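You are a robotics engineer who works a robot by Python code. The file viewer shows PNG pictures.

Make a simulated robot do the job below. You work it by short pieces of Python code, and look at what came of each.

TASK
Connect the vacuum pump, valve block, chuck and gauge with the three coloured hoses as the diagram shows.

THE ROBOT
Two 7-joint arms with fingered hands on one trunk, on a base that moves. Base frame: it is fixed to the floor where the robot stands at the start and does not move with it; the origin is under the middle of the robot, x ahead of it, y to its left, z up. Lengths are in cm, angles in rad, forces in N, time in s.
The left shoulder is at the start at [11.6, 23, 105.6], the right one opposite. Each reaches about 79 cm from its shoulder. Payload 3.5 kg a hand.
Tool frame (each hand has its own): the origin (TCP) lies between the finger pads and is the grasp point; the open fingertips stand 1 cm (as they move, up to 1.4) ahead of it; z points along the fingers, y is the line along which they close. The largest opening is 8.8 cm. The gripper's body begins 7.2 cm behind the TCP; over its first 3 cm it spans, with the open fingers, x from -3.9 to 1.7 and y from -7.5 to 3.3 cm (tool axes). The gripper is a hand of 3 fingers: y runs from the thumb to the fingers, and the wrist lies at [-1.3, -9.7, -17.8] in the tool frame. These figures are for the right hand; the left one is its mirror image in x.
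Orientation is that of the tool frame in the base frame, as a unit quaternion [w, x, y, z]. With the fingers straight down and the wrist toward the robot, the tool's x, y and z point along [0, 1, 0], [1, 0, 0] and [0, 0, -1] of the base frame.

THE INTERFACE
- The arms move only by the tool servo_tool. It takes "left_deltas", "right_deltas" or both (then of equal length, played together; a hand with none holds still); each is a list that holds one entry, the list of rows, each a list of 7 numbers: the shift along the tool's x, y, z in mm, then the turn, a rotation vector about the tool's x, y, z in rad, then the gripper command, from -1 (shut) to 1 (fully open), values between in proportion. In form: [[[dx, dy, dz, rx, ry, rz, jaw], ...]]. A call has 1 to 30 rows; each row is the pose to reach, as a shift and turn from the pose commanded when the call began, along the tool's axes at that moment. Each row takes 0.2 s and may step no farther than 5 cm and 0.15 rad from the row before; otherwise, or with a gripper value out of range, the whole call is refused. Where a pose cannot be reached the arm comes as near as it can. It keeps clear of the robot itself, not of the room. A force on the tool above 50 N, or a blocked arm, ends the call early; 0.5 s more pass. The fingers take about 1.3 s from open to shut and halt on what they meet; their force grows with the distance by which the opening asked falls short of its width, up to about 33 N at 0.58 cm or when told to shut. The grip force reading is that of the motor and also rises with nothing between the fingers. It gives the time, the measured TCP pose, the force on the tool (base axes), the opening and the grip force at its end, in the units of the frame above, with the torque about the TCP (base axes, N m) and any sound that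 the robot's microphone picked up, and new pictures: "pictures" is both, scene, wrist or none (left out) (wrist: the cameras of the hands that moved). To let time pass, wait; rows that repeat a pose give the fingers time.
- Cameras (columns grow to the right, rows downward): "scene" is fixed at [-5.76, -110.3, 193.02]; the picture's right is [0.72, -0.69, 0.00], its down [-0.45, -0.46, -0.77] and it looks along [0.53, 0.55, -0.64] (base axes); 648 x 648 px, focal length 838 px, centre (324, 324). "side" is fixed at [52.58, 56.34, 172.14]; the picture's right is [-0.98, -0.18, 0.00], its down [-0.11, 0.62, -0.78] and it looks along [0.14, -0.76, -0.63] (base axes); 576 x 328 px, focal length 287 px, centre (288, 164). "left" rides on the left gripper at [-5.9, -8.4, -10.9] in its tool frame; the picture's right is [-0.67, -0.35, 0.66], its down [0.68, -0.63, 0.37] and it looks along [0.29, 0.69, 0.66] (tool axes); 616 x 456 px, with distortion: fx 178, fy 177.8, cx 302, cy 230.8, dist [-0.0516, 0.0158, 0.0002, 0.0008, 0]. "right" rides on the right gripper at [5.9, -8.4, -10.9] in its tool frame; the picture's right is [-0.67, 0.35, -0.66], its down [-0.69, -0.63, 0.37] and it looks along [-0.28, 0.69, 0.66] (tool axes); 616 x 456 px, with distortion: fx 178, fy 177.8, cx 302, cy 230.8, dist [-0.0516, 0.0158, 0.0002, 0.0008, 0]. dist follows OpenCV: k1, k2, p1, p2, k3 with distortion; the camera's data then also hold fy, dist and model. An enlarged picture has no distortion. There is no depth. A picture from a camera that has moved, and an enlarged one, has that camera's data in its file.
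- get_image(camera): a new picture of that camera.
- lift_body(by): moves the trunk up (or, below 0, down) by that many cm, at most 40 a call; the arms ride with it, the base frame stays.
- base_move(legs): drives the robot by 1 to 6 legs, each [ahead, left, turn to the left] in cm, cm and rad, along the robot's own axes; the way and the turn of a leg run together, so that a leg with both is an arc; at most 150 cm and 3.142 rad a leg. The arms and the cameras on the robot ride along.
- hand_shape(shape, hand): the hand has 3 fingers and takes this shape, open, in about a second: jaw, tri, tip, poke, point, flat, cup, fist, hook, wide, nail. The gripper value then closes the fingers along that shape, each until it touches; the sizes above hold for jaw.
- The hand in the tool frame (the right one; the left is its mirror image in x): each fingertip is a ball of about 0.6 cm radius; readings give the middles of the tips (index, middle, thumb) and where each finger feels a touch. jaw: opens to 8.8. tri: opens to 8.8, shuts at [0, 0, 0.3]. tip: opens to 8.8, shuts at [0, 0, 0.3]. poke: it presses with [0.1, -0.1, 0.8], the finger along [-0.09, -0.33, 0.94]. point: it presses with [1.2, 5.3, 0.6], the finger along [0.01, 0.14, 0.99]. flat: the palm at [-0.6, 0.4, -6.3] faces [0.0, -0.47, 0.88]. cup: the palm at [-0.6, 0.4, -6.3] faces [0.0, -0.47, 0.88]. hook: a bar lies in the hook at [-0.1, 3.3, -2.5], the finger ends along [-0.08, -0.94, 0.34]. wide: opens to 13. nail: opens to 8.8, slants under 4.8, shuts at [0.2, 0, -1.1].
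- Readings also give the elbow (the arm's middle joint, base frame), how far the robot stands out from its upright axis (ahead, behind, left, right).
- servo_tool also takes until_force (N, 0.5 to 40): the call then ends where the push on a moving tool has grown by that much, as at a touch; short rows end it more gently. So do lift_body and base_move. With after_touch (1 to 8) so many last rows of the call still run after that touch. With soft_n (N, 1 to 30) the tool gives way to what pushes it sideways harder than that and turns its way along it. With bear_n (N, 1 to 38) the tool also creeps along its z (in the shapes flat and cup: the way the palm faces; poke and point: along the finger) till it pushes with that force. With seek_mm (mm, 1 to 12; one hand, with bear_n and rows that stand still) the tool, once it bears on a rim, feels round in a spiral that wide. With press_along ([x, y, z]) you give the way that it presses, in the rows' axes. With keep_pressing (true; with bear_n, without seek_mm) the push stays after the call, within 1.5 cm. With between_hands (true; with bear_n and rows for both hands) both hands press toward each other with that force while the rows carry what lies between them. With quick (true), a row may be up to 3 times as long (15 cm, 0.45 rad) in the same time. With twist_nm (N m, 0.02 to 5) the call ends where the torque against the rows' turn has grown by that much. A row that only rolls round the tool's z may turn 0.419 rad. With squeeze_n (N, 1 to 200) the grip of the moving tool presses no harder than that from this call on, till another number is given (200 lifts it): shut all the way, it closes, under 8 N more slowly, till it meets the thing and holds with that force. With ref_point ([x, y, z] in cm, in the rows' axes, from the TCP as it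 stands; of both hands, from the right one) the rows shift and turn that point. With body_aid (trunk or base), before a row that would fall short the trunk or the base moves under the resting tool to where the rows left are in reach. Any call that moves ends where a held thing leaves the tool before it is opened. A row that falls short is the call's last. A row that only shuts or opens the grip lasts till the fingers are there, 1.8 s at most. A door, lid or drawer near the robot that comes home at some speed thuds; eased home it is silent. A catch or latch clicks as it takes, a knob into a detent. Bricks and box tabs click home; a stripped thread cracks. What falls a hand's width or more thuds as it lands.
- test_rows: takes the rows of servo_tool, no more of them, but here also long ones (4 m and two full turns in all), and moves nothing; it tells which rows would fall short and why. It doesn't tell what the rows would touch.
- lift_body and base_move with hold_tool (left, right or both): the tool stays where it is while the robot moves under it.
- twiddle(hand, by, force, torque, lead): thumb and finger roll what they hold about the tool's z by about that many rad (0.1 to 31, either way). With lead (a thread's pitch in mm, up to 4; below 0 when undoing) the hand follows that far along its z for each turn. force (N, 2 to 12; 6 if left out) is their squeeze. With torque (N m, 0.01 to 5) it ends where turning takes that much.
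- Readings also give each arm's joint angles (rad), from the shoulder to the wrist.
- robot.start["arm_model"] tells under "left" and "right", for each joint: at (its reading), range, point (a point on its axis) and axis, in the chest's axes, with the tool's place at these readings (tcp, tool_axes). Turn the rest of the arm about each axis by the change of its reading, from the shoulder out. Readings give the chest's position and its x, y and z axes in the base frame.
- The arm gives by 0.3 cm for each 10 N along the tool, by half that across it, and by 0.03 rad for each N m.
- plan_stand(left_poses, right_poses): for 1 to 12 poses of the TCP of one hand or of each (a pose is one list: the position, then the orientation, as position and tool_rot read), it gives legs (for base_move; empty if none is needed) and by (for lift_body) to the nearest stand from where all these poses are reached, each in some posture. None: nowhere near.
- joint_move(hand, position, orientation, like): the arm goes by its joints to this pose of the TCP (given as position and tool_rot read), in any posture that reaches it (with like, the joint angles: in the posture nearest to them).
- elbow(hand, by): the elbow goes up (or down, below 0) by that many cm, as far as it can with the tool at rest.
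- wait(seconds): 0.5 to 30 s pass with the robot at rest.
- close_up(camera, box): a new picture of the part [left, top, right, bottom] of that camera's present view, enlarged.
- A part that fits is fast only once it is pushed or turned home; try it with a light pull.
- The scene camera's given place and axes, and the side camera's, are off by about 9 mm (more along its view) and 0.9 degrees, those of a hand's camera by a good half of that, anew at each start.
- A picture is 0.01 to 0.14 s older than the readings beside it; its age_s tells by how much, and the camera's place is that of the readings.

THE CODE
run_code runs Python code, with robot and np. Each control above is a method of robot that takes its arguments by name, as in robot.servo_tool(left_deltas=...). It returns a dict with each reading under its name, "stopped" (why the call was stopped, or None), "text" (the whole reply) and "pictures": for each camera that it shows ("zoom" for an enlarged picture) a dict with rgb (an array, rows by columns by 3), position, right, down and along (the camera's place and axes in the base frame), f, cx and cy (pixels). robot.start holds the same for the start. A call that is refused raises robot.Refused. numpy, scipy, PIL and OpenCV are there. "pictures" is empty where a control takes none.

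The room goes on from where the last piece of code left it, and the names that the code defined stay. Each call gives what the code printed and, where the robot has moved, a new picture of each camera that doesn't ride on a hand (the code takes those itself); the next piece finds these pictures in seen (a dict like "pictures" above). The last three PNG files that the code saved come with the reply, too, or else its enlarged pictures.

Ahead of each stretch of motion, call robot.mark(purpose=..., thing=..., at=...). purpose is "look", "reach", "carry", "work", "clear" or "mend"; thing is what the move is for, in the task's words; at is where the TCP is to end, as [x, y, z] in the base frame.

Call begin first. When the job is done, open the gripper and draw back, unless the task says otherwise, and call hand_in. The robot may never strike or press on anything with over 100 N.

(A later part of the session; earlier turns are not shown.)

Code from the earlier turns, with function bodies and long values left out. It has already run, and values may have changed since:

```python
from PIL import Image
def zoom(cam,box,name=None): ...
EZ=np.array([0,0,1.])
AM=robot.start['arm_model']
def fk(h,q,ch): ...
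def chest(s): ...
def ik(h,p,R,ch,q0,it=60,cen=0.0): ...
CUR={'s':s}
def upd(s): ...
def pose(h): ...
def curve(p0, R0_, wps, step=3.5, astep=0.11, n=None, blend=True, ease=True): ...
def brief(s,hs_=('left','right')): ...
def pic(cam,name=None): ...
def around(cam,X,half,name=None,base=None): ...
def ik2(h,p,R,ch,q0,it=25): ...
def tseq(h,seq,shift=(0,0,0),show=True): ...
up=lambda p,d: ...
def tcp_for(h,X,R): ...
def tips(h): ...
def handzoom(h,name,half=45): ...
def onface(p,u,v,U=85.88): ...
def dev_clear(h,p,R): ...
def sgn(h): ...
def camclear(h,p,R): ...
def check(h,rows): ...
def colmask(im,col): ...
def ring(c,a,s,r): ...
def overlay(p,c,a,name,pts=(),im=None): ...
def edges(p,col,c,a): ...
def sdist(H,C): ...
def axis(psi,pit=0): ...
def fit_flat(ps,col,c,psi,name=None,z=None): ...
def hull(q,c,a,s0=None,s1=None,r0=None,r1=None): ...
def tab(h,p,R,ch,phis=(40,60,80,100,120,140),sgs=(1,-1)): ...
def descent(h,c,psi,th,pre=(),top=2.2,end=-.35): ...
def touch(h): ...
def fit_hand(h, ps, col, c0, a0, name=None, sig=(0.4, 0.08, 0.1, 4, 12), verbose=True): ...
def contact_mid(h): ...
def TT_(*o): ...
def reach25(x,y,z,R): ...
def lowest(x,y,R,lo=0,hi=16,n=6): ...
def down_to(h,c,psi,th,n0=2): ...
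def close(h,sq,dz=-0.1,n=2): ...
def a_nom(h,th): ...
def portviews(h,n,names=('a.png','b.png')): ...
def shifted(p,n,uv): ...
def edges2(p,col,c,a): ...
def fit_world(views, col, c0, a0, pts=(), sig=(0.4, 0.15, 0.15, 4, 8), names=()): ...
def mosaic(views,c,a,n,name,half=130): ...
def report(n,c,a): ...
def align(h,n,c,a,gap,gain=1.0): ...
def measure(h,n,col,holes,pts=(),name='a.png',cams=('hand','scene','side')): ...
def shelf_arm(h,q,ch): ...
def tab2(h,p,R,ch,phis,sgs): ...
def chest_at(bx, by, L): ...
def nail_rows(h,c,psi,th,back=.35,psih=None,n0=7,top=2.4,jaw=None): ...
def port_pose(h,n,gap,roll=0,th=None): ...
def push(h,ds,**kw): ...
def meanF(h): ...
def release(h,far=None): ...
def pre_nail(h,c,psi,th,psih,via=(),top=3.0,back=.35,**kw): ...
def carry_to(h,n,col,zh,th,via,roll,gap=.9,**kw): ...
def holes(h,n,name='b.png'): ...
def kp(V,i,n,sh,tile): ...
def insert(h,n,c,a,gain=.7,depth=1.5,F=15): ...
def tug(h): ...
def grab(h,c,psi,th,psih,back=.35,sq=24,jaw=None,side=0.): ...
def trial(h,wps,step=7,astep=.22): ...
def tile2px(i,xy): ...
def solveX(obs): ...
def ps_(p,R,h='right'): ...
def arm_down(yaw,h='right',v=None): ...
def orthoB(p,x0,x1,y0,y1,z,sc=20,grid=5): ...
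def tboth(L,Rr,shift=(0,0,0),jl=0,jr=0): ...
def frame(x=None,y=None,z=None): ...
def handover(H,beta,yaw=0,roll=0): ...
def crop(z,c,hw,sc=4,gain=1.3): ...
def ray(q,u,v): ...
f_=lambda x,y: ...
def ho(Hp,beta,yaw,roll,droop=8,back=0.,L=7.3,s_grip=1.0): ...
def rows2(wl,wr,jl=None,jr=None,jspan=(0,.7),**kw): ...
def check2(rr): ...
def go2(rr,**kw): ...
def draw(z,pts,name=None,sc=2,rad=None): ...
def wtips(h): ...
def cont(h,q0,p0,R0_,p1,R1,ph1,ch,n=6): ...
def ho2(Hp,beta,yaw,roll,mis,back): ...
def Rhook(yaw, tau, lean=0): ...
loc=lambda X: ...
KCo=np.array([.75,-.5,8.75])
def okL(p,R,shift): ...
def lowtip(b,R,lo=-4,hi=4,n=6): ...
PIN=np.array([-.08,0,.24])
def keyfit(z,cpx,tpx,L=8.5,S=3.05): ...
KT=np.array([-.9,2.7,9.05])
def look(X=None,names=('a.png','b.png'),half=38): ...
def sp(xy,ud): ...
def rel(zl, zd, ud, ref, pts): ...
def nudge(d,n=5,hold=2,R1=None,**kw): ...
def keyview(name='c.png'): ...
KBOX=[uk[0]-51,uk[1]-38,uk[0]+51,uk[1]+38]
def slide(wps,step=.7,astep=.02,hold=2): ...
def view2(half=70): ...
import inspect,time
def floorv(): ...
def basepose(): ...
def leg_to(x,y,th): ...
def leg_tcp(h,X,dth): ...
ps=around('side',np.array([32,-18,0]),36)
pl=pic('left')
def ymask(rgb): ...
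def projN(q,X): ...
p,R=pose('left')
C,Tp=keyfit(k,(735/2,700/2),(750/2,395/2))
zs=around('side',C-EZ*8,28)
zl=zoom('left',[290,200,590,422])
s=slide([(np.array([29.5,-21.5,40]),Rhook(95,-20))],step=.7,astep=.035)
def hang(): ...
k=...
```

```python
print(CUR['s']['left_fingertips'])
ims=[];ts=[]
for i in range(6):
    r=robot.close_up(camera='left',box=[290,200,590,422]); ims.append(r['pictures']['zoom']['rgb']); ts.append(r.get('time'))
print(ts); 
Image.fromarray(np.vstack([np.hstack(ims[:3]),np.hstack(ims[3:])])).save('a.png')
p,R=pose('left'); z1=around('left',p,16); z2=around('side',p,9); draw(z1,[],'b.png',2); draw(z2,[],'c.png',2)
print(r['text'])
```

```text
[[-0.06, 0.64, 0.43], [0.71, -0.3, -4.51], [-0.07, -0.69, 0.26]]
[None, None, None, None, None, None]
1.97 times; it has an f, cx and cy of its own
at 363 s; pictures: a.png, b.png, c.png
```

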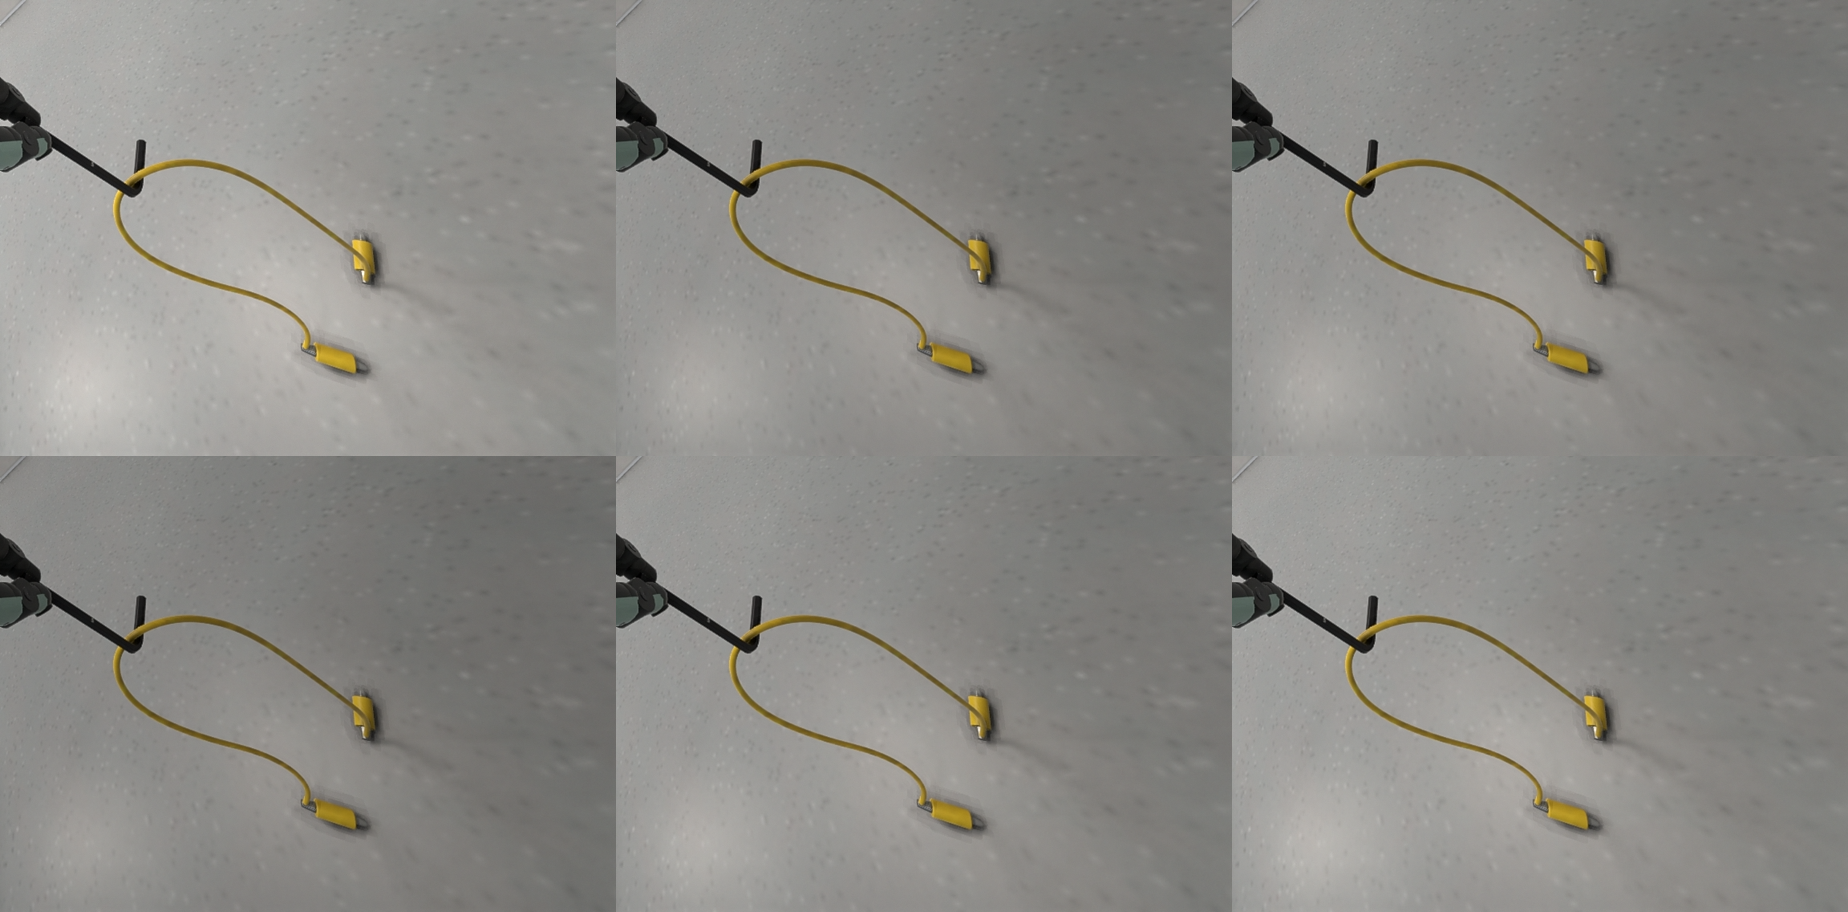

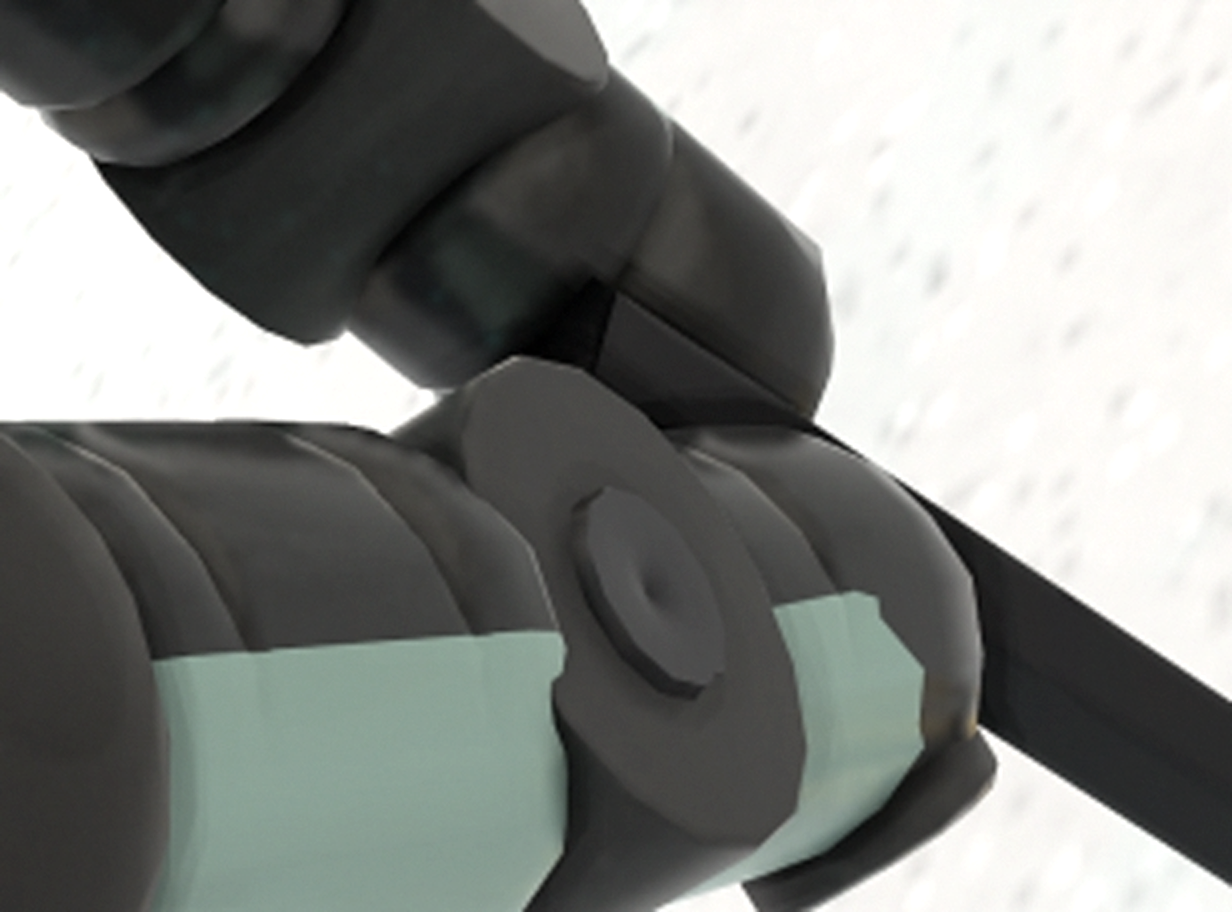

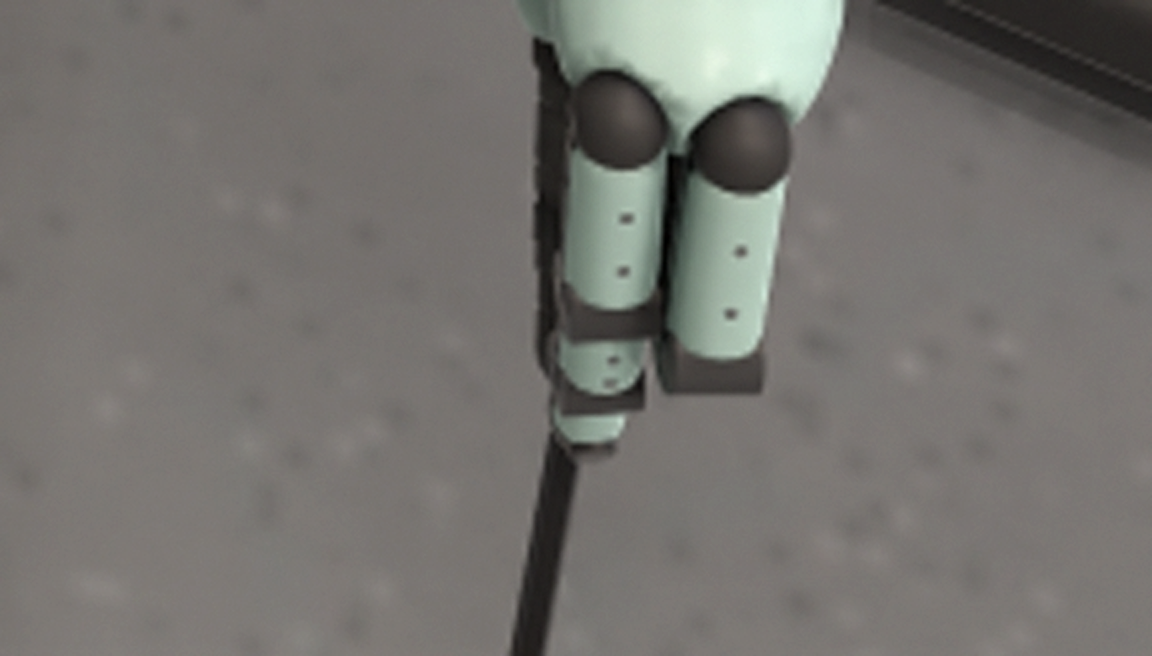

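```python
robot.mark(purpose='mend',thing='yellow hose',at=[29.6,-21.7,52])
s=upd(robot.lift_body(by=12)); brief(s); print(s['left_fingertips'],s['chest position'],s['trunk travel left (down, up)'])
k=hang()
```

```text
t 364.7 stopped None
left [29.6, -21.55, 51.81] uvz [ 31.37 -18.89  51.81] F [-0.2, 0.1, -0.1] T [-0.03, -0.02, -0.02] open 0.01 grip 3.2 q [0.476, 1.267, -1.824, 1.89, 1.012, -1.813, -2.169] el [38.62, -25.06, 90.24]
right [32.72, -105.42, 108.51] uvz [  41.78 -102.17  108.51] F [0.7, 0.5, 1.0] T [-0.02, 0.0, -0.01] open 3.43 grip 0.2 q [1.461, 2.297, -0.475, 2.286, -1.286, 1.595, -2.306] el [-2.2, -117.67, 117.32]
    left_touch: [[-0.09, 0.25, 0.31], -, [-0.18, -0.31, 0.42]]
[[-0.06, 0.64, 0.43], [0.71, -0.3, -4.51], [-0.07, -0.69, 0.26]] [13.83, -71.14, 103.15] [-12.0, 33.5]
at 369 s; pictures: scene, side, a.png, b.png
```

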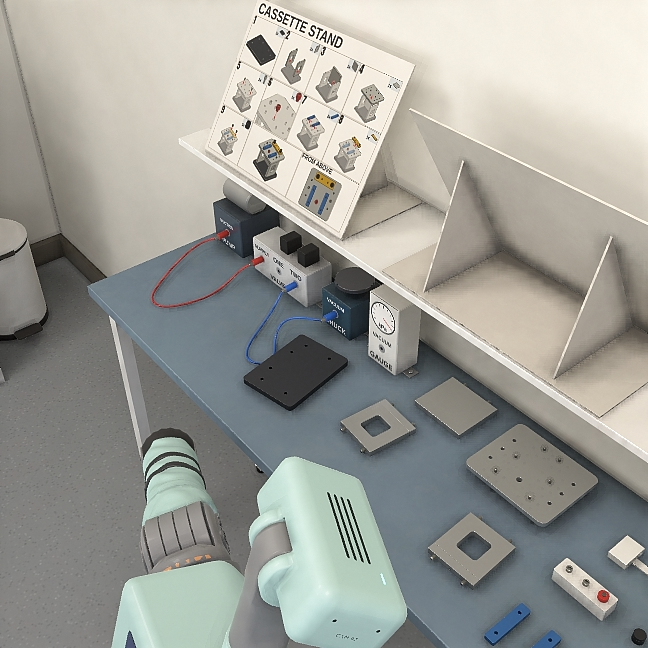

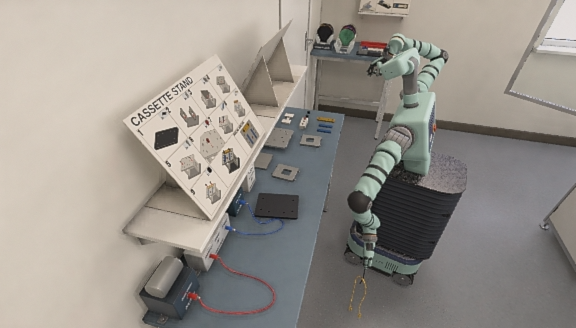

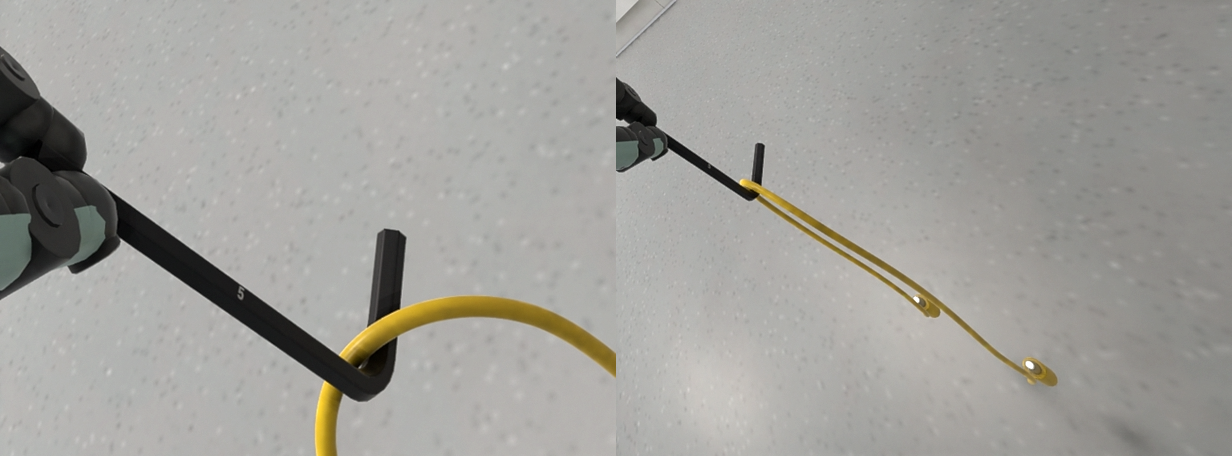

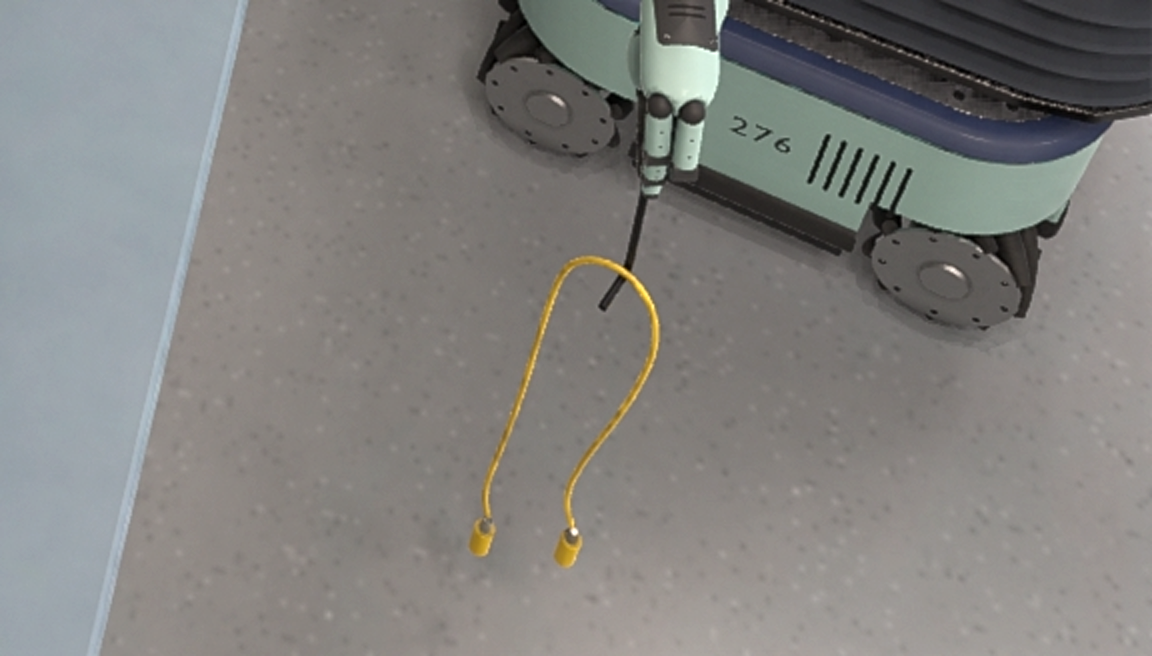

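```python
am=robot.start['arm_model']['left']
print([j['range'] for j in am['joints']] if 'joints' in am else am.keys())
sc=pic('scene')
Image.fromarray(orthoB(sc,45,95,-85,20,85.3,sc=12)).save('a.png')
```

```text
dict_keys(['at', 'range', 'point', 'axis', 'slides', 'tcp', 'tool_axes', 'P', 'A', 'R', 'lo', 'hi'])
at 373 s; pictures: a.png
```

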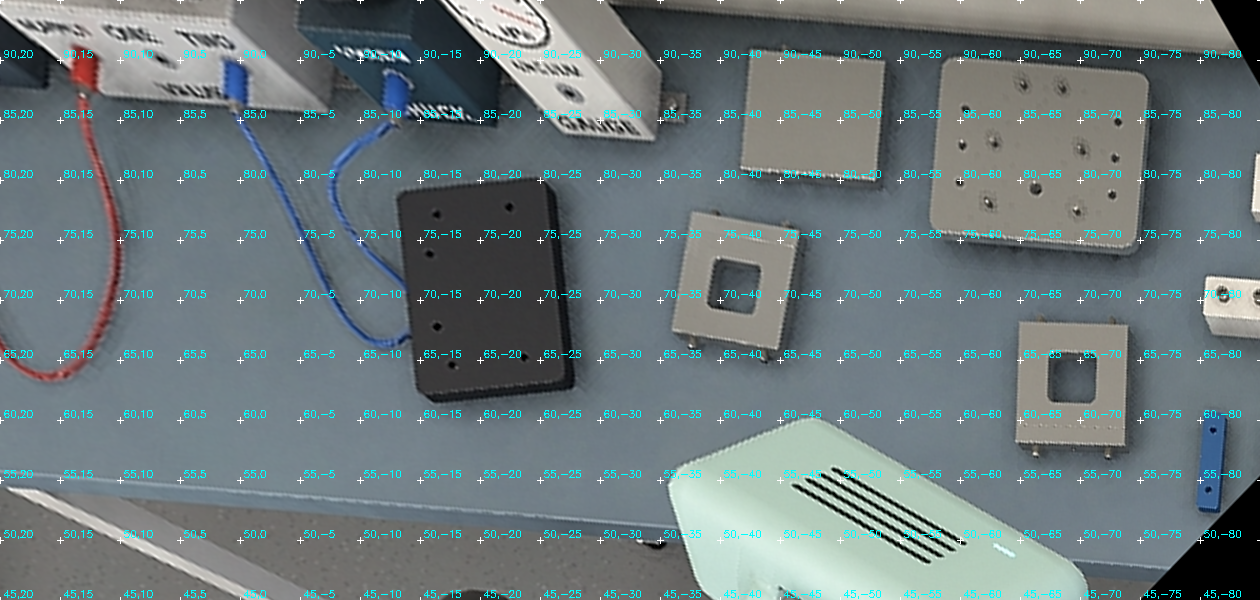

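```python
robot.mark(purpose='mend',thing='yellow hose',at=[18.3,6.8,65])
s=upd(robot.lift_body(by=13.3)); 
lg=leg_to(12,-45,0); print(lg)
s=upd(robot.base_move(legs=[lg],until_force=20)); brief(s); print(basepose(),s['left_fingertips'],s['chest position'],s['trunk travel left (down, up)'])
k=hang(); print(am['range'])
```

```text
[0.4531969101345787, 24.45130023818462, 0.307]
t 382.1 stopped None
left [17.86, 6.76, 65.13] uvz [17.2   8.29 65.13] F [0.7, 0.0, -0.8] T [-0.01, 0.02, -0.02] open 0.01 grip 3.4 q [0.429, 1.199, -1.824, 1.794, 1.105, -1.813, -2.302] el [23.8, 5.24, 104.26]
right [46.71, -71.99, 121.84] uvz [ 52.81 -67.65 121.84] F [1.1, 0.5, 0.0] T [-0.02, -0.02, -0.02] open 3.43 grip 0.0 q [0.775, 1.974, -0.009, 2.171, -1.546, 1.672, -2.224] el [19.4, -96.69, 130.24]
    left_touch: [[-0.1, 0.27, 0.29], -, [-0.07, -0.29, 0.39]]
[ 11.83 -45.46   0.01] [[-0.06, 0.64, 0.43], [0.71, -0.3, -4.51], [-0.07, -0.69, 0.26]] [12.53, -45.28, 117.53] [-25.2, 20.3]
[[-1.15192, 2.96706], [-0.40143, 2.56563], [-2.56563, 2.56563], [0.03491, 2.51327], [-2.86234, 2.86234], [-2.86234, 2.86234], [-3.00197, 3.00197]]
at 385 s; pictures: scene, side, a.png, b.png
```

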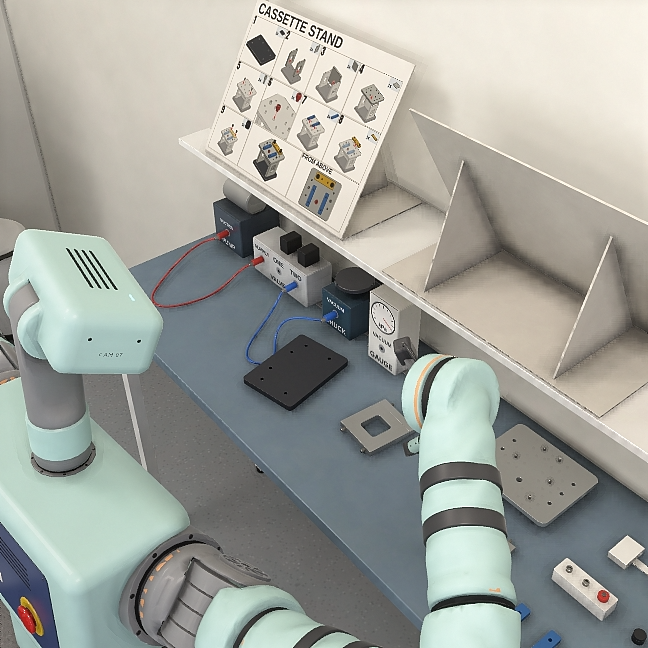

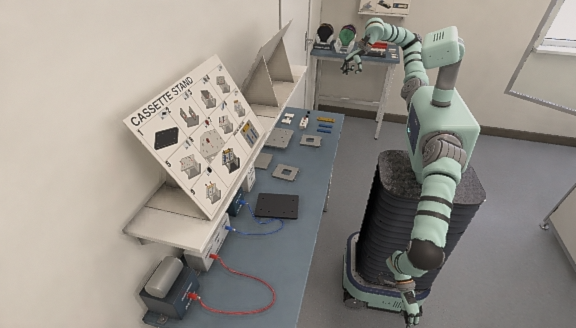

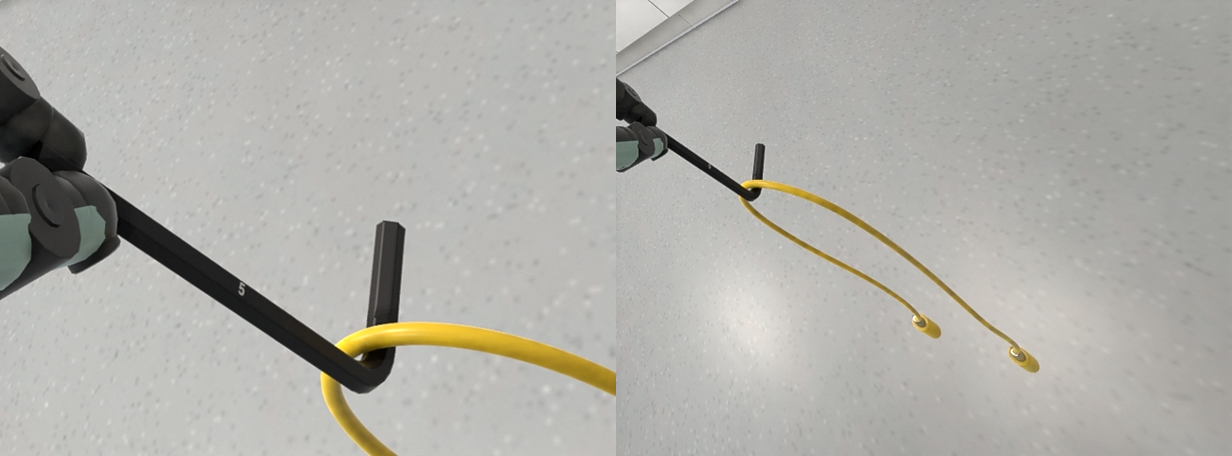

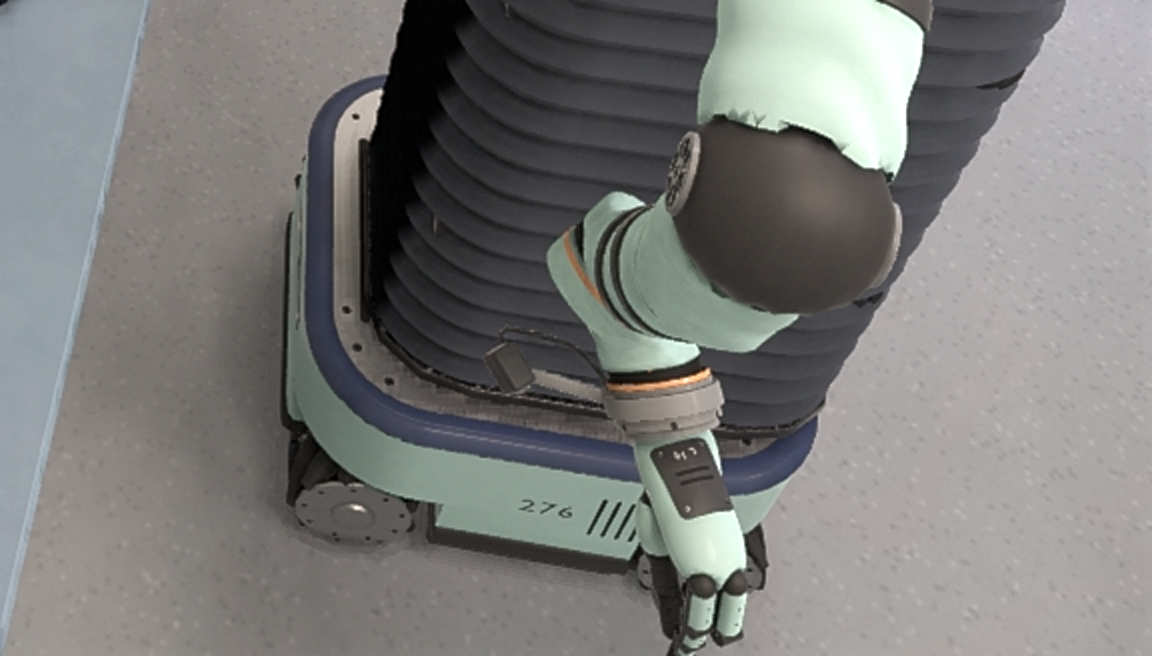

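```python
up=[('a',np.array([24,10,85.]),Rhook(90,-19)),('b',np.array([36,6,108.]),Rhook(55,-19)),('c',np.array([45,-8,128.]),Rhook(15,-19)),('d',np.array([55,-32,134.]),Rhook(-22,-19)),('e',np.array([66,-55,133.]),Rhook(-45,-19))]
lay=[('f',np.array([66,-50,121.]),Rhook(-45,-19)),('g',np.array([65.5,-38,106.]),Rhook(-45,-19)),('h',np.array([65,-25,95.]),Rhook(-45,-10))]
tseq('left',up); tseq('left',up+lay)
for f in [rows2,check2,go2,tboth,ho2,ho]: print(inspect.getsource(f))
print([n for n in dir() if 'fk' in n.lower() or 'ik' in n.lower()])
```

```text
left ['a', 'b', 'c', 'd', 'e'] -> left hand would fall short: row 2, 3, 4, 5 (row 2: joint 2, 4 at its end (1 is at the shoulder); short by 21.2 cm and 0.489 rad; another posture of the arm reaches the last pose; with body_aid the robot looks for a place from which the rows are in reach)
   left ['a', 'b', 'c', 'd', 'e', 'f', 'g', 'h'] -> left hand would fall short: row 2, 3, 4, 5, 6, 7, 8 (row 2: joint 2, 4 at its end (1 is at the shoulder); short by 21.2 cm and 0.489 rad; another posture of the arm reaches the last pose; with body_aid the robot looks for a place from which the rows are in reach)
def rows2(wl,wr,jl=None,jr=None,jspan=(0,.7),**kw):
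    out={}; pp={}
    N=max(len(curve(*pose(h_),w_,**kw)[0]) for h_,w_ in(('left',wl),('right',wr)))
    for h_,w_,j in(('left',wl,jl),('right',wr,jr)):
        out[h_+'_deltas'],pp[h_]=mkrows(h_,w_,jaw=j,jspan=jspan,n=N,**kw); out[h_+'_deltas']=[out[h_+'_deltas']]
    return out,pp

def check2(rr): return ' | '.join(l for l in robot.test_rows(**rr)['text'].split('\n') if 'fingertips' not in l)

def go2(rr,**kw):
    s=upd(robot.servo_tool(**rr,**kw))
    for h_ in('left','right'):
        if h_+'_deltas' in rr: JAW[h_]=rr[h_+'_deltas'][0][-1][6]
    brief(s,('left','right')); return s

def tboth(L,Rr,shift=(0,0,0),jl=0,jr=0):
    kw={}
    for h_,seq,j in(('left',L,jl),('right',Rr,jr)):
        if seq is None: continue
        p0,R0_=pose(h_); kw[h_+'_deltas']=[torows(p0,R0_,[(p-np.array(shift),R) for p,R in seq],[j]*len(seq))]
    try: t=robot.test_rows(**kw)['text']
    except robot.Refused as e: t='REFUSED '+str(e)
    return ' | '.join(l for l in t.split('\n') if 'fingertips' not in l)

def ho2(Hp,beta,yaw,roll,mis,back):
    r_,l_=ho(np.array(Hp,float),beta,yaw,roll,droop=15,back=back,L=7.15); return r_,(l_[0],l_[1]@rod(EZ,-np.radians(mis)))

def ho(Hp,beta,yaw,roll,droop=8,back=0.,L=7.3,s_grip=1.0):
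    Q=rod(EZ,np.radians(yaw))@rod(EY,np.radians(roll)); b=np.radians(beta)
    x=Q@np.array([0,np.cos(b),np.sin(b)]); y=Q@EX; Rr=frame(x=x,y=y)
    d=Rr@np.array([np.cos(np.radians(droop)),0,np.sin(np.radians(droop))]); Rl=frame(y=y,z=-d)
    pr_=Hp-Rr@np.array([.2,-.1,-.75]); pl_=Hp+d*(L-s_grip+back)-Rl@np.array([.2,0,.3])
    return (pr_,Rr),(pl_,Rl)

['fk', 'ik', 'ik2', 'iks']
at 385 s; pictures: scene, side
```

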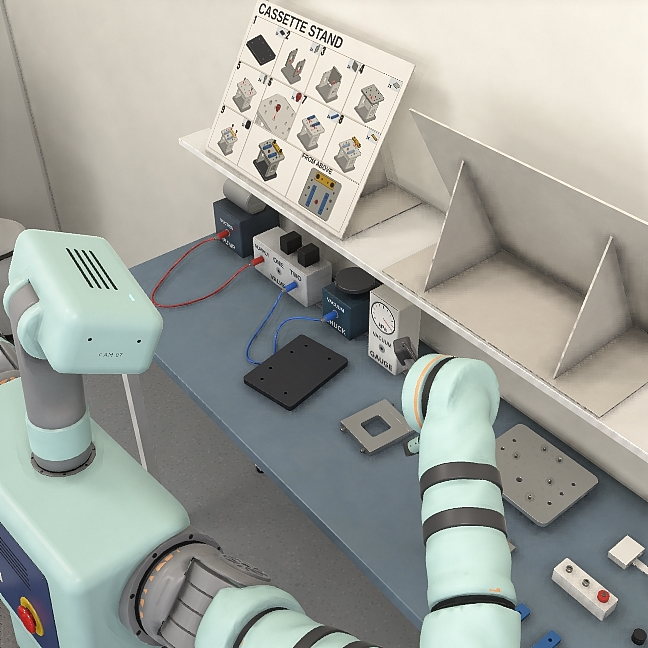

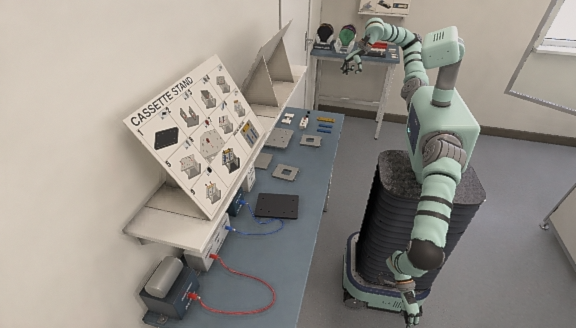

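```python
def simpath(h,poses,every=3,ch=None):
    ch=ch or chest(CUR['s']); q=np.array(CUR['s'][h+'_joint angles']); out=[]
    for i,(p,R) in enumerate(poses):
        q2,e=ik2(h,p,R,ch,q,it=10); P=fk(h,q2,ch)[2]; dq=np.abs(q2-q).max(); q=q2
        if i%every==0 or i==len(poses)-1 or e>.02: print(i,p.round(0),q.round(2),'e',round(e,3),'dq',round(dq,2),'el',P[3].round(0),'wr',P[6].round(0))
    return q
ch=chest(CUR['s']); P=fk('left',np.array(CUR['s']['left_joint angles']),ch)[2]; print(P.round(1))
up=[('a',np.array([30,20,82.]),Rhook(75,-19)),('b',np.array([43,23,106.]),Rhook(30,-19)),('c',np.array([52,8,130.]),Rhook(-10,-19)),('d',np.array([62,-25,135.]),Rhook(-35,-19)),('e',np.array([66,-55,133.]),Rhook(-45,-19))]
tseq('left',up); tseq('left',up+lay)
poses,_=curve(*pose('left'),[(p,R) for n,p,R in up+lay]); simpath('left',poses)
```

```text
[[ 16.  -28.  117.2]
 [ 16.8 -21.3 117.2]
 [ 18.8 -13.  114.2]
 [ 23.4   5.3 104.4]
 [ 23.5   2.8  95.2]
 [ 22.3  -7.7  78.8]
 [ 20.5  -3.4  75.8]]
   left ['a', 'b', 'c', 'd', 'e'] -> left hand would fall short: row 2, 3, 4, 5 (row 2: joint 7 at its end (1 is at the shoulder); short by 27.1 cm and 0.768 rad; another posture of the arm reaches the last pose; with body_aid the robot looks for a place from which the rows are in reach)
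   left ['a', 'b', 'c', 'd', 'e', 'f', 'g', 'h'] -> left hand would fall short: row 2, 3, 4, 5, 6, 7, 8 (row 2: joint 7 at its end (1 is at the shoulder); short by 27.1 cm and 0.768 rad; another posture of the arm reaches the last pose; with body_aid the robot looks for a place from which the rows are in reach)
0 [18.  7. 66.] [ 0.44  1.22 -1.83  1.81  1.09 -1.82 -2.33] e 0.0 dq 0.03 el [ 24.   6. 105.] wr [21. -3. 76.]
3 [23. 12. 72.] [ 0.55  1.48 -1.89  1.98  0.84 -1.76 -2.55] e 0.0 dq 0.1 el [ 23.   8. 113.] wr [23.  2. 83.]
6 [28. 18. 79.] [ 0.71  1.77 -1.98  2.05  0.49 -1.47 -2.9 ] e 0.0 dq 0.13 el [ 20.   9. 121.] wr [25.  8. 90.]
7 [30. 19. 82.] [ 0.77  1.87 -2.    2.06  0.37 -1.35 -2.98] e 0.044 dq 0.12 el [ 19.   8. 124.] wr [26. 10. 93.]
8 [31. 20. 85.] [ 0.75  1.97 -1.92  2.08  0.27 -1.22 -2.98] e 0.176 dq 0.13 el [ 17.   8. 126.] wr [27. 11. 95.]
9 [33. 21. 88.] [ 0.48  2.07 -1.61  2.1   0.19 -1.09 -2.98] e 0.25 dq 0.31 el [ 17.   7. 129.] wr [27. 12. 98.]
10 [35. 21. 91.] [ 0.01  2.18 -1.18  2.1   0.08 -0.97 -2.98] e 0.163 dq 0.47 el [ 19.   5. 132.] wr [ 28.  13. 101.]
12 [38. 22. 97.] [-0.22  2.4  -1.03  2.05 -0.32 -0.78 -2.81] e 0.0 dq 0.22 el [ 22.   1. 137.] wr [ 30.  15. 107.]
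15 [ 43.  22. 106.] [ 0.1   2.51 -1.17  1.88 -1.18 -0.48 -2.36] e 0.0 dq 0.33 el [ 18.  -1. 140.] wr [ 33.  18. 116.]
17 [ 45.  20. 111.] [ 0.25  2.55 -1.16  1.84 -1.78 -0.45 -1.86] e 0.095 dq 0.27 el [ 16.  -2. 141.] wr [ 35.  17. 120.]
18 [ 46.  18. 114.] [ 0.29  2.55 -1.13  1.83 -2.01 -0.49 -1.63] e 0.198 dq 0.23 el [ 15.  -2. 141.] wr [ 36.  16. 121.]
19 [ 47.  16. 117.] [ 0.35  2.55 -1.09  1.81 -2.23 -0.54 -1.41] e 0.253 dq 0.22 el [ 15.  -2. 140.] wr [ 38.  15. 123.]
20 [ 48.  14. 120.] [ 0.41  2.55 -1.03  1.77 -2.44 -0.61 -1.19] e 0.257 dq 0.22 el [ 14.  -2. 140.] wr [ 39.  15. 126.]
21 [ 49.  13. 122.] [ 0.46  2.55 -0.97  1.71 -2.6  -0.69 -1.01] e 0.225 dq 0.19 el [ 13.  -2. 140.] wr [ 40.  14. 129.]
22 [ 50.  11. 125.] [ 0.49  2.55 -0.89  1.64 -2.7  -0.8  -0.86] e 0.173 dq 0.15 el [ 13.  -2. 140.] wr [ 41.  13. 133.]
23 [ 51.   9. 128.] [ 0.49  2.55 -0.79  1.58 -2.75 -0.9  -0.76] e 0.121 dq 0.1 el [ 13.  -2. 141.] wr [ 42.  12. 136.]
24 [ 52.   7. 130.] [ 0.48  2.55 -0.7   1.55 -2.78 -0.96 -0.69] e 0.094 dq 0.09 el [ 13.  -3. 141.] wr [ 43.  10. 139.]
25 [ 53.   4. 131.] [ 0.47  2.55 -0.61  1.56 -2.81 -0.97 -0.63] e 0.084 dq 0.09 el [ 14.  -3. 141.] wr [ 44.   8. 140.]
26 [ 54.   1. 131.] [ 0.46  2.55 -0.52  1.6  -2.84 -0.95 -0.58] e 0.082 dq 0.09 el [ 14.  -3. 141.] wr [ 45.   5. 140.]
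27 [ 55.  -3. 132.] [ 0.43  2.55 -0.43  1.62 -2.84 -0.92 -0.55] e 0.093 dq 0.09 el [ 14.  -3. 141.] wr [ 46.   3. 141.]
28 [ 56.  -6. 132.] [ 0.38  2.55 -0.33  1.64 -2.84 -0.9  -0.52] e 0.106 dq 0.1 el [ 15.  -3. 142.] wr [ 47.  -0. 141.]
29 [ 57.  -9. 133.] [ 0.33  2.55 -0.23  1.64 -2.84 -0.89 -0.48] e 0.117 dq 0.1 el [ 16.  -4. 142.] wr [ 49.  -3. 142.]
30 [ 58. -12. 133.] [ 0.26  2.55 -0.12  1.63 -2.84 -0.87 -0.45] e 0.131 dq 0.11 el [ 17.  -4. 142.] wr [ 50.  -5. 142.]
31 [ 59. -16. 134.] [ 0.19  2.55 -0.01  1.61 -2.84 -0.86 -0.42] e 0.153 dq 0.11 el [ 18.  -4. 142.] wr [ 51.  -7. 143.]
32 [ 60. -19. 134.] [ 0.11  2.55  0.11  1.58 -2.84 -0.86 -0.39] e 0.185 dq 0.12 el [ 20.  -5. 142.] wr [ 52.  -9. 143.]
33 [ 61. -22. 135.] [ 0.03  2.55  0.22  1.54 -2.84 -0.85 -0.36] e 0.234 dq 0.11 el [ 21.  -5. 142.] wr [ 53. -11. 144.]
34 [ 62. -25. 135.] [-0.04  2.55  0.32  1.52 -2.84 -0.83 -0.34] e 0.306 dq 0.1 el [ 22.  -5. 142.] wr [ 54. -13. 144.]
35 [ 62. -29. 135.] [-0.09  2.55  0.4   1.5  -2.84 -0.8  -0.31] e 0.397 dq 0.08 el [ 23.  -5. 142.] wr [ 54. -14. 145.]
36 [ 63. -32. 135.] [-0.13  2.55  0.46  1.49 -2.84 -0.76 -0.3 ] e 0.505 dq 0.06 el [ 24.  -5. 142.] wr [ 55. -15. 145.]
37 [ 63. -36. 134.] [-0.17  2.55  0.52  1.49 -2.84 -0.72 -0.28] e 0.627 dq 0.06 el [ 24.  -5. 141.] wr [ 55. -16. 145.]
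38 [ 64. -39. 134.] [-0.21  2.55  0.57  1.48 -2.84 -0.67 -0.27] e 0.76 dq 0.05 el [ 25.  -5. 141.] wr [ 56. -17. 145.]
39 [ 64. -42. 134.] [-0.24  2.55  0.62  1.47 -2.84 -0.63 -0.27] e 0.904 dq 0.04 el [ 25.  -5. 141.] wr [ 56. -17. 145.]
40 [ 65. -46. 134.] [-0.27  2.55  0.66  1.46 -2.84 -0.59 -0.27] e 1.057 dq 0.04 el [ 26.  -5. 141.] wr [ 56. -18. 145.]
41 [ 65. -49. 133.] [-0.3   2.55  0.69  1.45 -2.84 -0.54 -0.27] e 1.216 dq 0.04 el [ 26.  -5. 141.] wr [ 57. -18. 145.]
42 [ 66. -52. 133.] [-0.32  2.55  0.72  1.45 -2.84 -0.49 -0.28] e 1.355 dq 0.05 el [ 26.  -5. 141.] wr [ 57. -18. 145.]
43 [ 66. -53. 131.] [-0.34  2.55  0.73  1.48 -2.84 -0.43 -0.32] e 1.41 dq 0.06 el [ 27.  -5. 140.] wr [ 57. -19. 144.]
44 [ 66. -53. 129.] [-0.37  2.55  0.73  1.53 -2.84 -0.36 -0.39] e 1.386 dq 0.07 el [ 27.  -5. 140.] wr [ 58. -20. 142.]
45 [ 66. -52. 126.] [-0.4   2.55  0.72  1.6  -2.84 -0.28 -0.49] e 1.298 dq 0.1 el [ 27.  -5. 140.] wr [ 58. -20. 139.]
46 [ 66. -51. 123.] [-0.44  2.55  0.73  1.66 -2.84 -0.2  -0.6 ] e 1.209 dq 0.11 el [ 28.  -5. 139.] wr [ 58. -21. 136.]
47 [ 66. -49. 120.] [-0.48  2.55  0.73  1.71 -2.84 -0.13 -0.71] e 1.109 dq 0.11 el [ 29.  -5. 139.] wr [ 58. -21. 134.]
48 [ 66. -47. 117.] [-0.54  2.55  0.74  1.75 -2.82 -0.08 -0.85] e 0.999 dq 0.14 el [ 29.  -5. 138.] wr [ 58. -21. 131.]
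49 [ 66. -45. 114.] [-0.6   2.55  0.76  1.78 -2.75 -0.03 -1.02] e 0.886 dq 0.17 el [ 30.  -5. 138.] wr [ 59. -21. 128.]
50 [ 66. -43. 112.] [-0.68  2.55  0.79  1.8  -2.66  0.01 -1.22] e 0.771 dq 0.2 el [ 31.  -4. 136.] wr [ 59. -21. 125.]
51 [ 66. -40. 109.] [-0.78  2.55  0.84  1.81 -2.56  0.04 -1.43] e 0.653 dq 0.21 el [ 32.  -4. 135.] wr [ 59. -22. 122.]
52 [ 66. -38. 107.] [-0.88  2.55  0.88  1.81 -2.5   0.05 -1.59] e 0.544 dq 0.16 el [ 33.  -4. 134.] wr [ 59. -21. 120.]
53 [ 65. -36. 104.] [-0.94  2.55  0.88  1.8  -2.46  0.03 -1.7 ] e 0.457 dq 0.1 el [ 34.  -3. 133.] wr [ 59. -20. 117.]
54 [ 65. -33. 102.] [-0.98  2.55  0.85  1.79 -2.43 -0.01 -1.75] e 0.399 dq 0.05 el [ 34.  -3. 132.] wr [ 59. -19. 115.]
55 [ 65. -30. 100.] [-1.02  2.55  0.81  1.76 -2.44 -0.06 -1.77] e 0.358 dq 0.05 el [ 34.  -3. 131.] wr [ 59. -17. 113.]
56 [ 65. -28.  97.] [-1.06  2.55  0.77  1.73 -2.46 -0.12 -1.76] e 0.328 dq 0.05 el [ 35.  -3. 131.] wr [ 59. -15. 111.]
57 [ 65. -26.  96.] [-1.1   2.55  0.75  1.7  -2.48 -0.15 -1.75] e 0.311 dq 0.04 el [ 35.  -2. 130.] wr [ 59. -14. 109.]
58 [ 65. -25.  95.] [-1.12  2.55  0.75  1.68 -2.5  -0.17 -1.74] e 0.304 dq 0.02 el [ 35.  -2. 130.] wr [ 59. -13. 108.]
at 385 s; pictures: scene, side
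```

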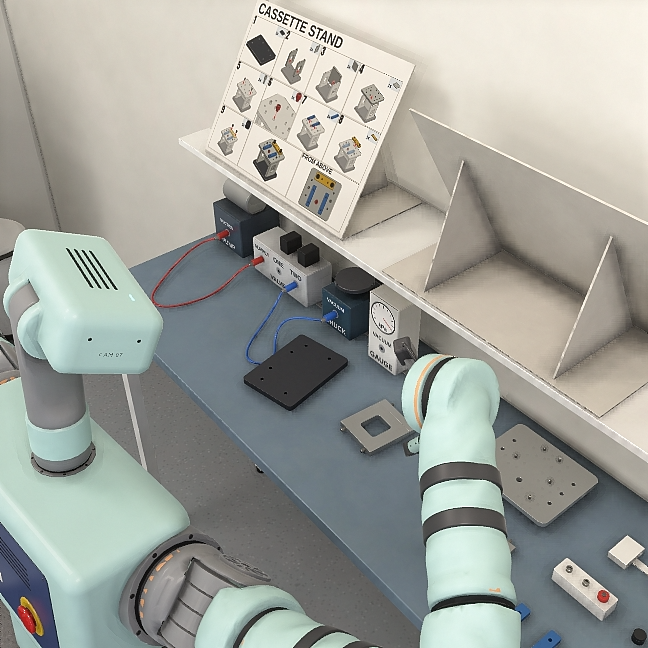

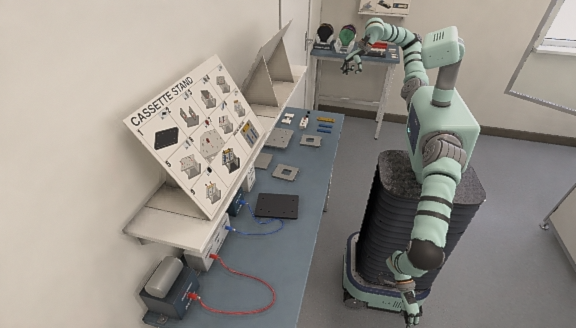

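```python
m=AM['left']; rng=np.random.default_rng(0)
def sols(h,p,R,ch,n=40):
    m=AM[h]; out=[]
    for i in range(n):
        q0=m['lo']+(m['hi']-m['lo'])*rng.uniform(.1,.9,7); q,e=ik(h,p,R,ch,q0,it=60)
        if e>.01: continue
        for _ in range(3): q,e=ik2(h,p,R,ch,q,it=25)
        if e>.01: continue
        if all(np.abs(q-o).max()>.7 for o in out): out.append(q)
    return out
def marg(h,q): m=AM[h]; return min((q-m['lo']).min(),(m['hi']-q).min())
for p,yaw in [((66,-55,133),-45),((66,-55,133),95),((66,-55,133),30),((65,-25,95),-45),(pose('left')[0],113),((43,23,106),30),((43,23,106),100)]:
    print(p,yaw)
    for q in sols('left',np.array(p,float),Rhook(yaw,-19),ch): print('   ',q.round(2),'m',round(marg('left',q),2),'el',fk('left',q,ch)[2][3].round(0))
```

```text
(66, -55, 133) -45
    [ 2.39  0.67 -1.64  1.22  2.27 -0.9   0.58] m 0.58 el [ 40. -21. 141.]
    [ 1.85  0.34 -0.49  1.2  -2.63  1.75  2.93] m 0.07 el [ 47. -25. 127.]
    [ 2.82  0.42 -2.52  1.21 -2.67 -0.63 -0.3 ] m 0.05 el [ 32. -29. 146.]
    [ 1.79  0.14 -0.17  1.2   1.4  -1.99  0.84] m 0.54 el [ 47. -30. 123.]
    [ 2.73  0.51 -2.31  1.21 -0.28  0.62  2.78] m 0.22 el [ 34. -26. 146.]
    [ 1.82 -0.2   0.38  1.2   2.51  2.24  2.2 ] m 0.2 el [ 44. -38. 121.]
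(66, -55, 133) 95
(66, -55, 133) 30
    [ 2.27 -0.3   0.37  0.41  0.11 -2.32  1.78] m 0.1 el [ 37. -43. 131.]
    [ 2.34 -0.05 -0.96  0.42  1.56 -2.33  2.08] m 0.35 el [ 38. -40. 134.]
    [ 2.56 -0.02 -1.94  0.42 -2.05  2.   -2.51] m 0.38 el [ 36. -40. 137.]
    [ 2.29 -0.1  -0.6   0.42  2.53  2.41 -2.92] m 0.08 el [ 38. -41. 133.]
(65, -25, 95) -45
    [ 0.53  0.8  -0.22  1.85 -2.29  1.2   2.55] m 0.46 el [31. -2. 99.]
    [ 1.64  1.33 -1.93  1.87  0.44 -0.01  1.22] m 0.64 el [ 37.   2. 124.]
    [ 1.66  1.33 -1.95  1.87 -0.67 -0.01  2.34] m 0.61 el [ 37.   1. 125.]
    [ 0.82 -0.27  0.82  1.86  2.58  2.39  1.15] m 0.13 el [ 36. -30.  95.]
    [ 1.63  1.33 -1.92  1.87 -2.28  0.02 -2.36] m 0.58 el [ 37.   2. 124.]
    [ 1.89 -0.29  2.29  1.87  1.79  2.14  0.29] m 0.12 el [ 44. -38. 118.]
    [ 0.73  1.15 -0.67  1.86  1.54 -0.73  0.09] m 0.65 el [ 32.   3. 109.]
    [ 1.36  1.36 -1.56  1.88  1.51 -0.2   0.15] m 0.64 el [ 35.   3. 120.]
    [ 0.54  0.2   0.27  1.85  1.42 -1.89 -0.01] m 0.6 el [ 32. -16.  92.]
    [ 1.92  1.22 -2.34  1.86 -1.4  -0.25 -2.96] m 0.04 el [ 39.  -2. 129.]
    [ 1.66  1.33 -1.96  1.87  2.27  0.02 -0.61] m 0.59 el [ 37.   1. 125.]
[17.86  6.76 65.13] 113
    [ 0.82  1.02 -2.4   1.78 -2.84  1.51  0.11] m 0.02 el [ 32.   2. 104.]
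    [-0.56  0.21  0.15  1.76  1.98  1.72 -1.7 ] m 0.59 el [ -1. -16.  93.]
    [ 0.08  1.2  -1.33  1.79  1.02 -1.95 -2.47] m 0.53 el [ 17.   6. 104.]
    [-0.55  0.19  0.16  1.76 -0.13 -1.71  2.48] m 0.52 el [ -1. -16.  93.]
    [ 0.8  -0.32  2.37  1.78 -0.18 -0.21 -0.05] m 0.08 el [ 32. -31.  93.]
(43, 23, 106) 30
    [ 0.6   0.64  1.39  1.85  1.21 -2.34  0.25] m 0.52 el [31. -2. 98.]
    [1.37 0.65 1.78 1.85 1.88 2.27 0.87] m 0.59 el [ 44.  -7. 114.]
    [-0.37  1.01  1.04  1.82  1.43 -1.39  0.54] m 0.69 el [  7.   5. 105.]
    [ 1.03  2.4  -1.61  1.85 -1.7   0.07 -2.52] m 0.16 el [  8.   3. 133.]
    [ 0.94  2.4  -1.56  1.85  1.27 -0.02  0.88] m 0.16 el [  9.   2. 134.]
    [-0.96  1.26  1.06  1.8  -2.12  0.82 -2.95] m 0.05 el [  3.   6. 118.]
    [-0.23  0.94  1.07  1.83 -2.63  1.54  2.75] m 0.24 el [ 10.   4. 102.]
    [2.13 0.94 2.07 1.83 1.72 1.5  0.65] m 0.49 el [ 39.  -6. 134.]
    [ 0.9   2.4  -1.54  1.85  0.24 -0.01  1.92] m 0.16 el [  9.   2. 134.]
    [ 1.32  0.65  1.76  1.85  0.44 -2.3  -0.57] m 0.56 el [ 44.  -7. 112.]
    [ 0.89  2.4  -1.53  1.85  2.28  0.01 -0.12] m 0.16 el [  9.   2. 135.]
(43, 23, 106) 100
    [ 0.83  0.39  1.07  1.85 -0.39 -1.86  0.83] m 0.66 el [ 38. -11.  99.]
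    [-0.52  1.7   0.54  1.77  1.54 -2.19  2.59] m 0.41 el [ 16.   9. 122.]
    [ 0.8   2.06 -1.04  1.85  1.57 -1.84  2.59] m 0.41 el [ 17.   6. 130.]
    [ 0.22  2.15 -0.57  1.82 -2.54  1.67 -1.57] m 0.32 el [ 19.   5. 132.]
    [ 0.46  0.69  0.76  1.84  0.35 -2.42  1.53] m 0.44 el [29. -2. 98.]
    [ 1.44  0.24  1.62  1.86 -1.07 -1.04  0.23] m 0.64 el [ 47. -19. 112.]
    [ 2.23  0.62  2.32  1.84 -1.    0.14 -1.11] m 0.24 el [ 43. -16. 136.]
    [ 2.11  0.51  2.22  1.84 -2.22 -0.12  0.35] m 0.34 el [ 45. -18. 132.]
at 385 s; pictures: none, as the robot has not moved
```

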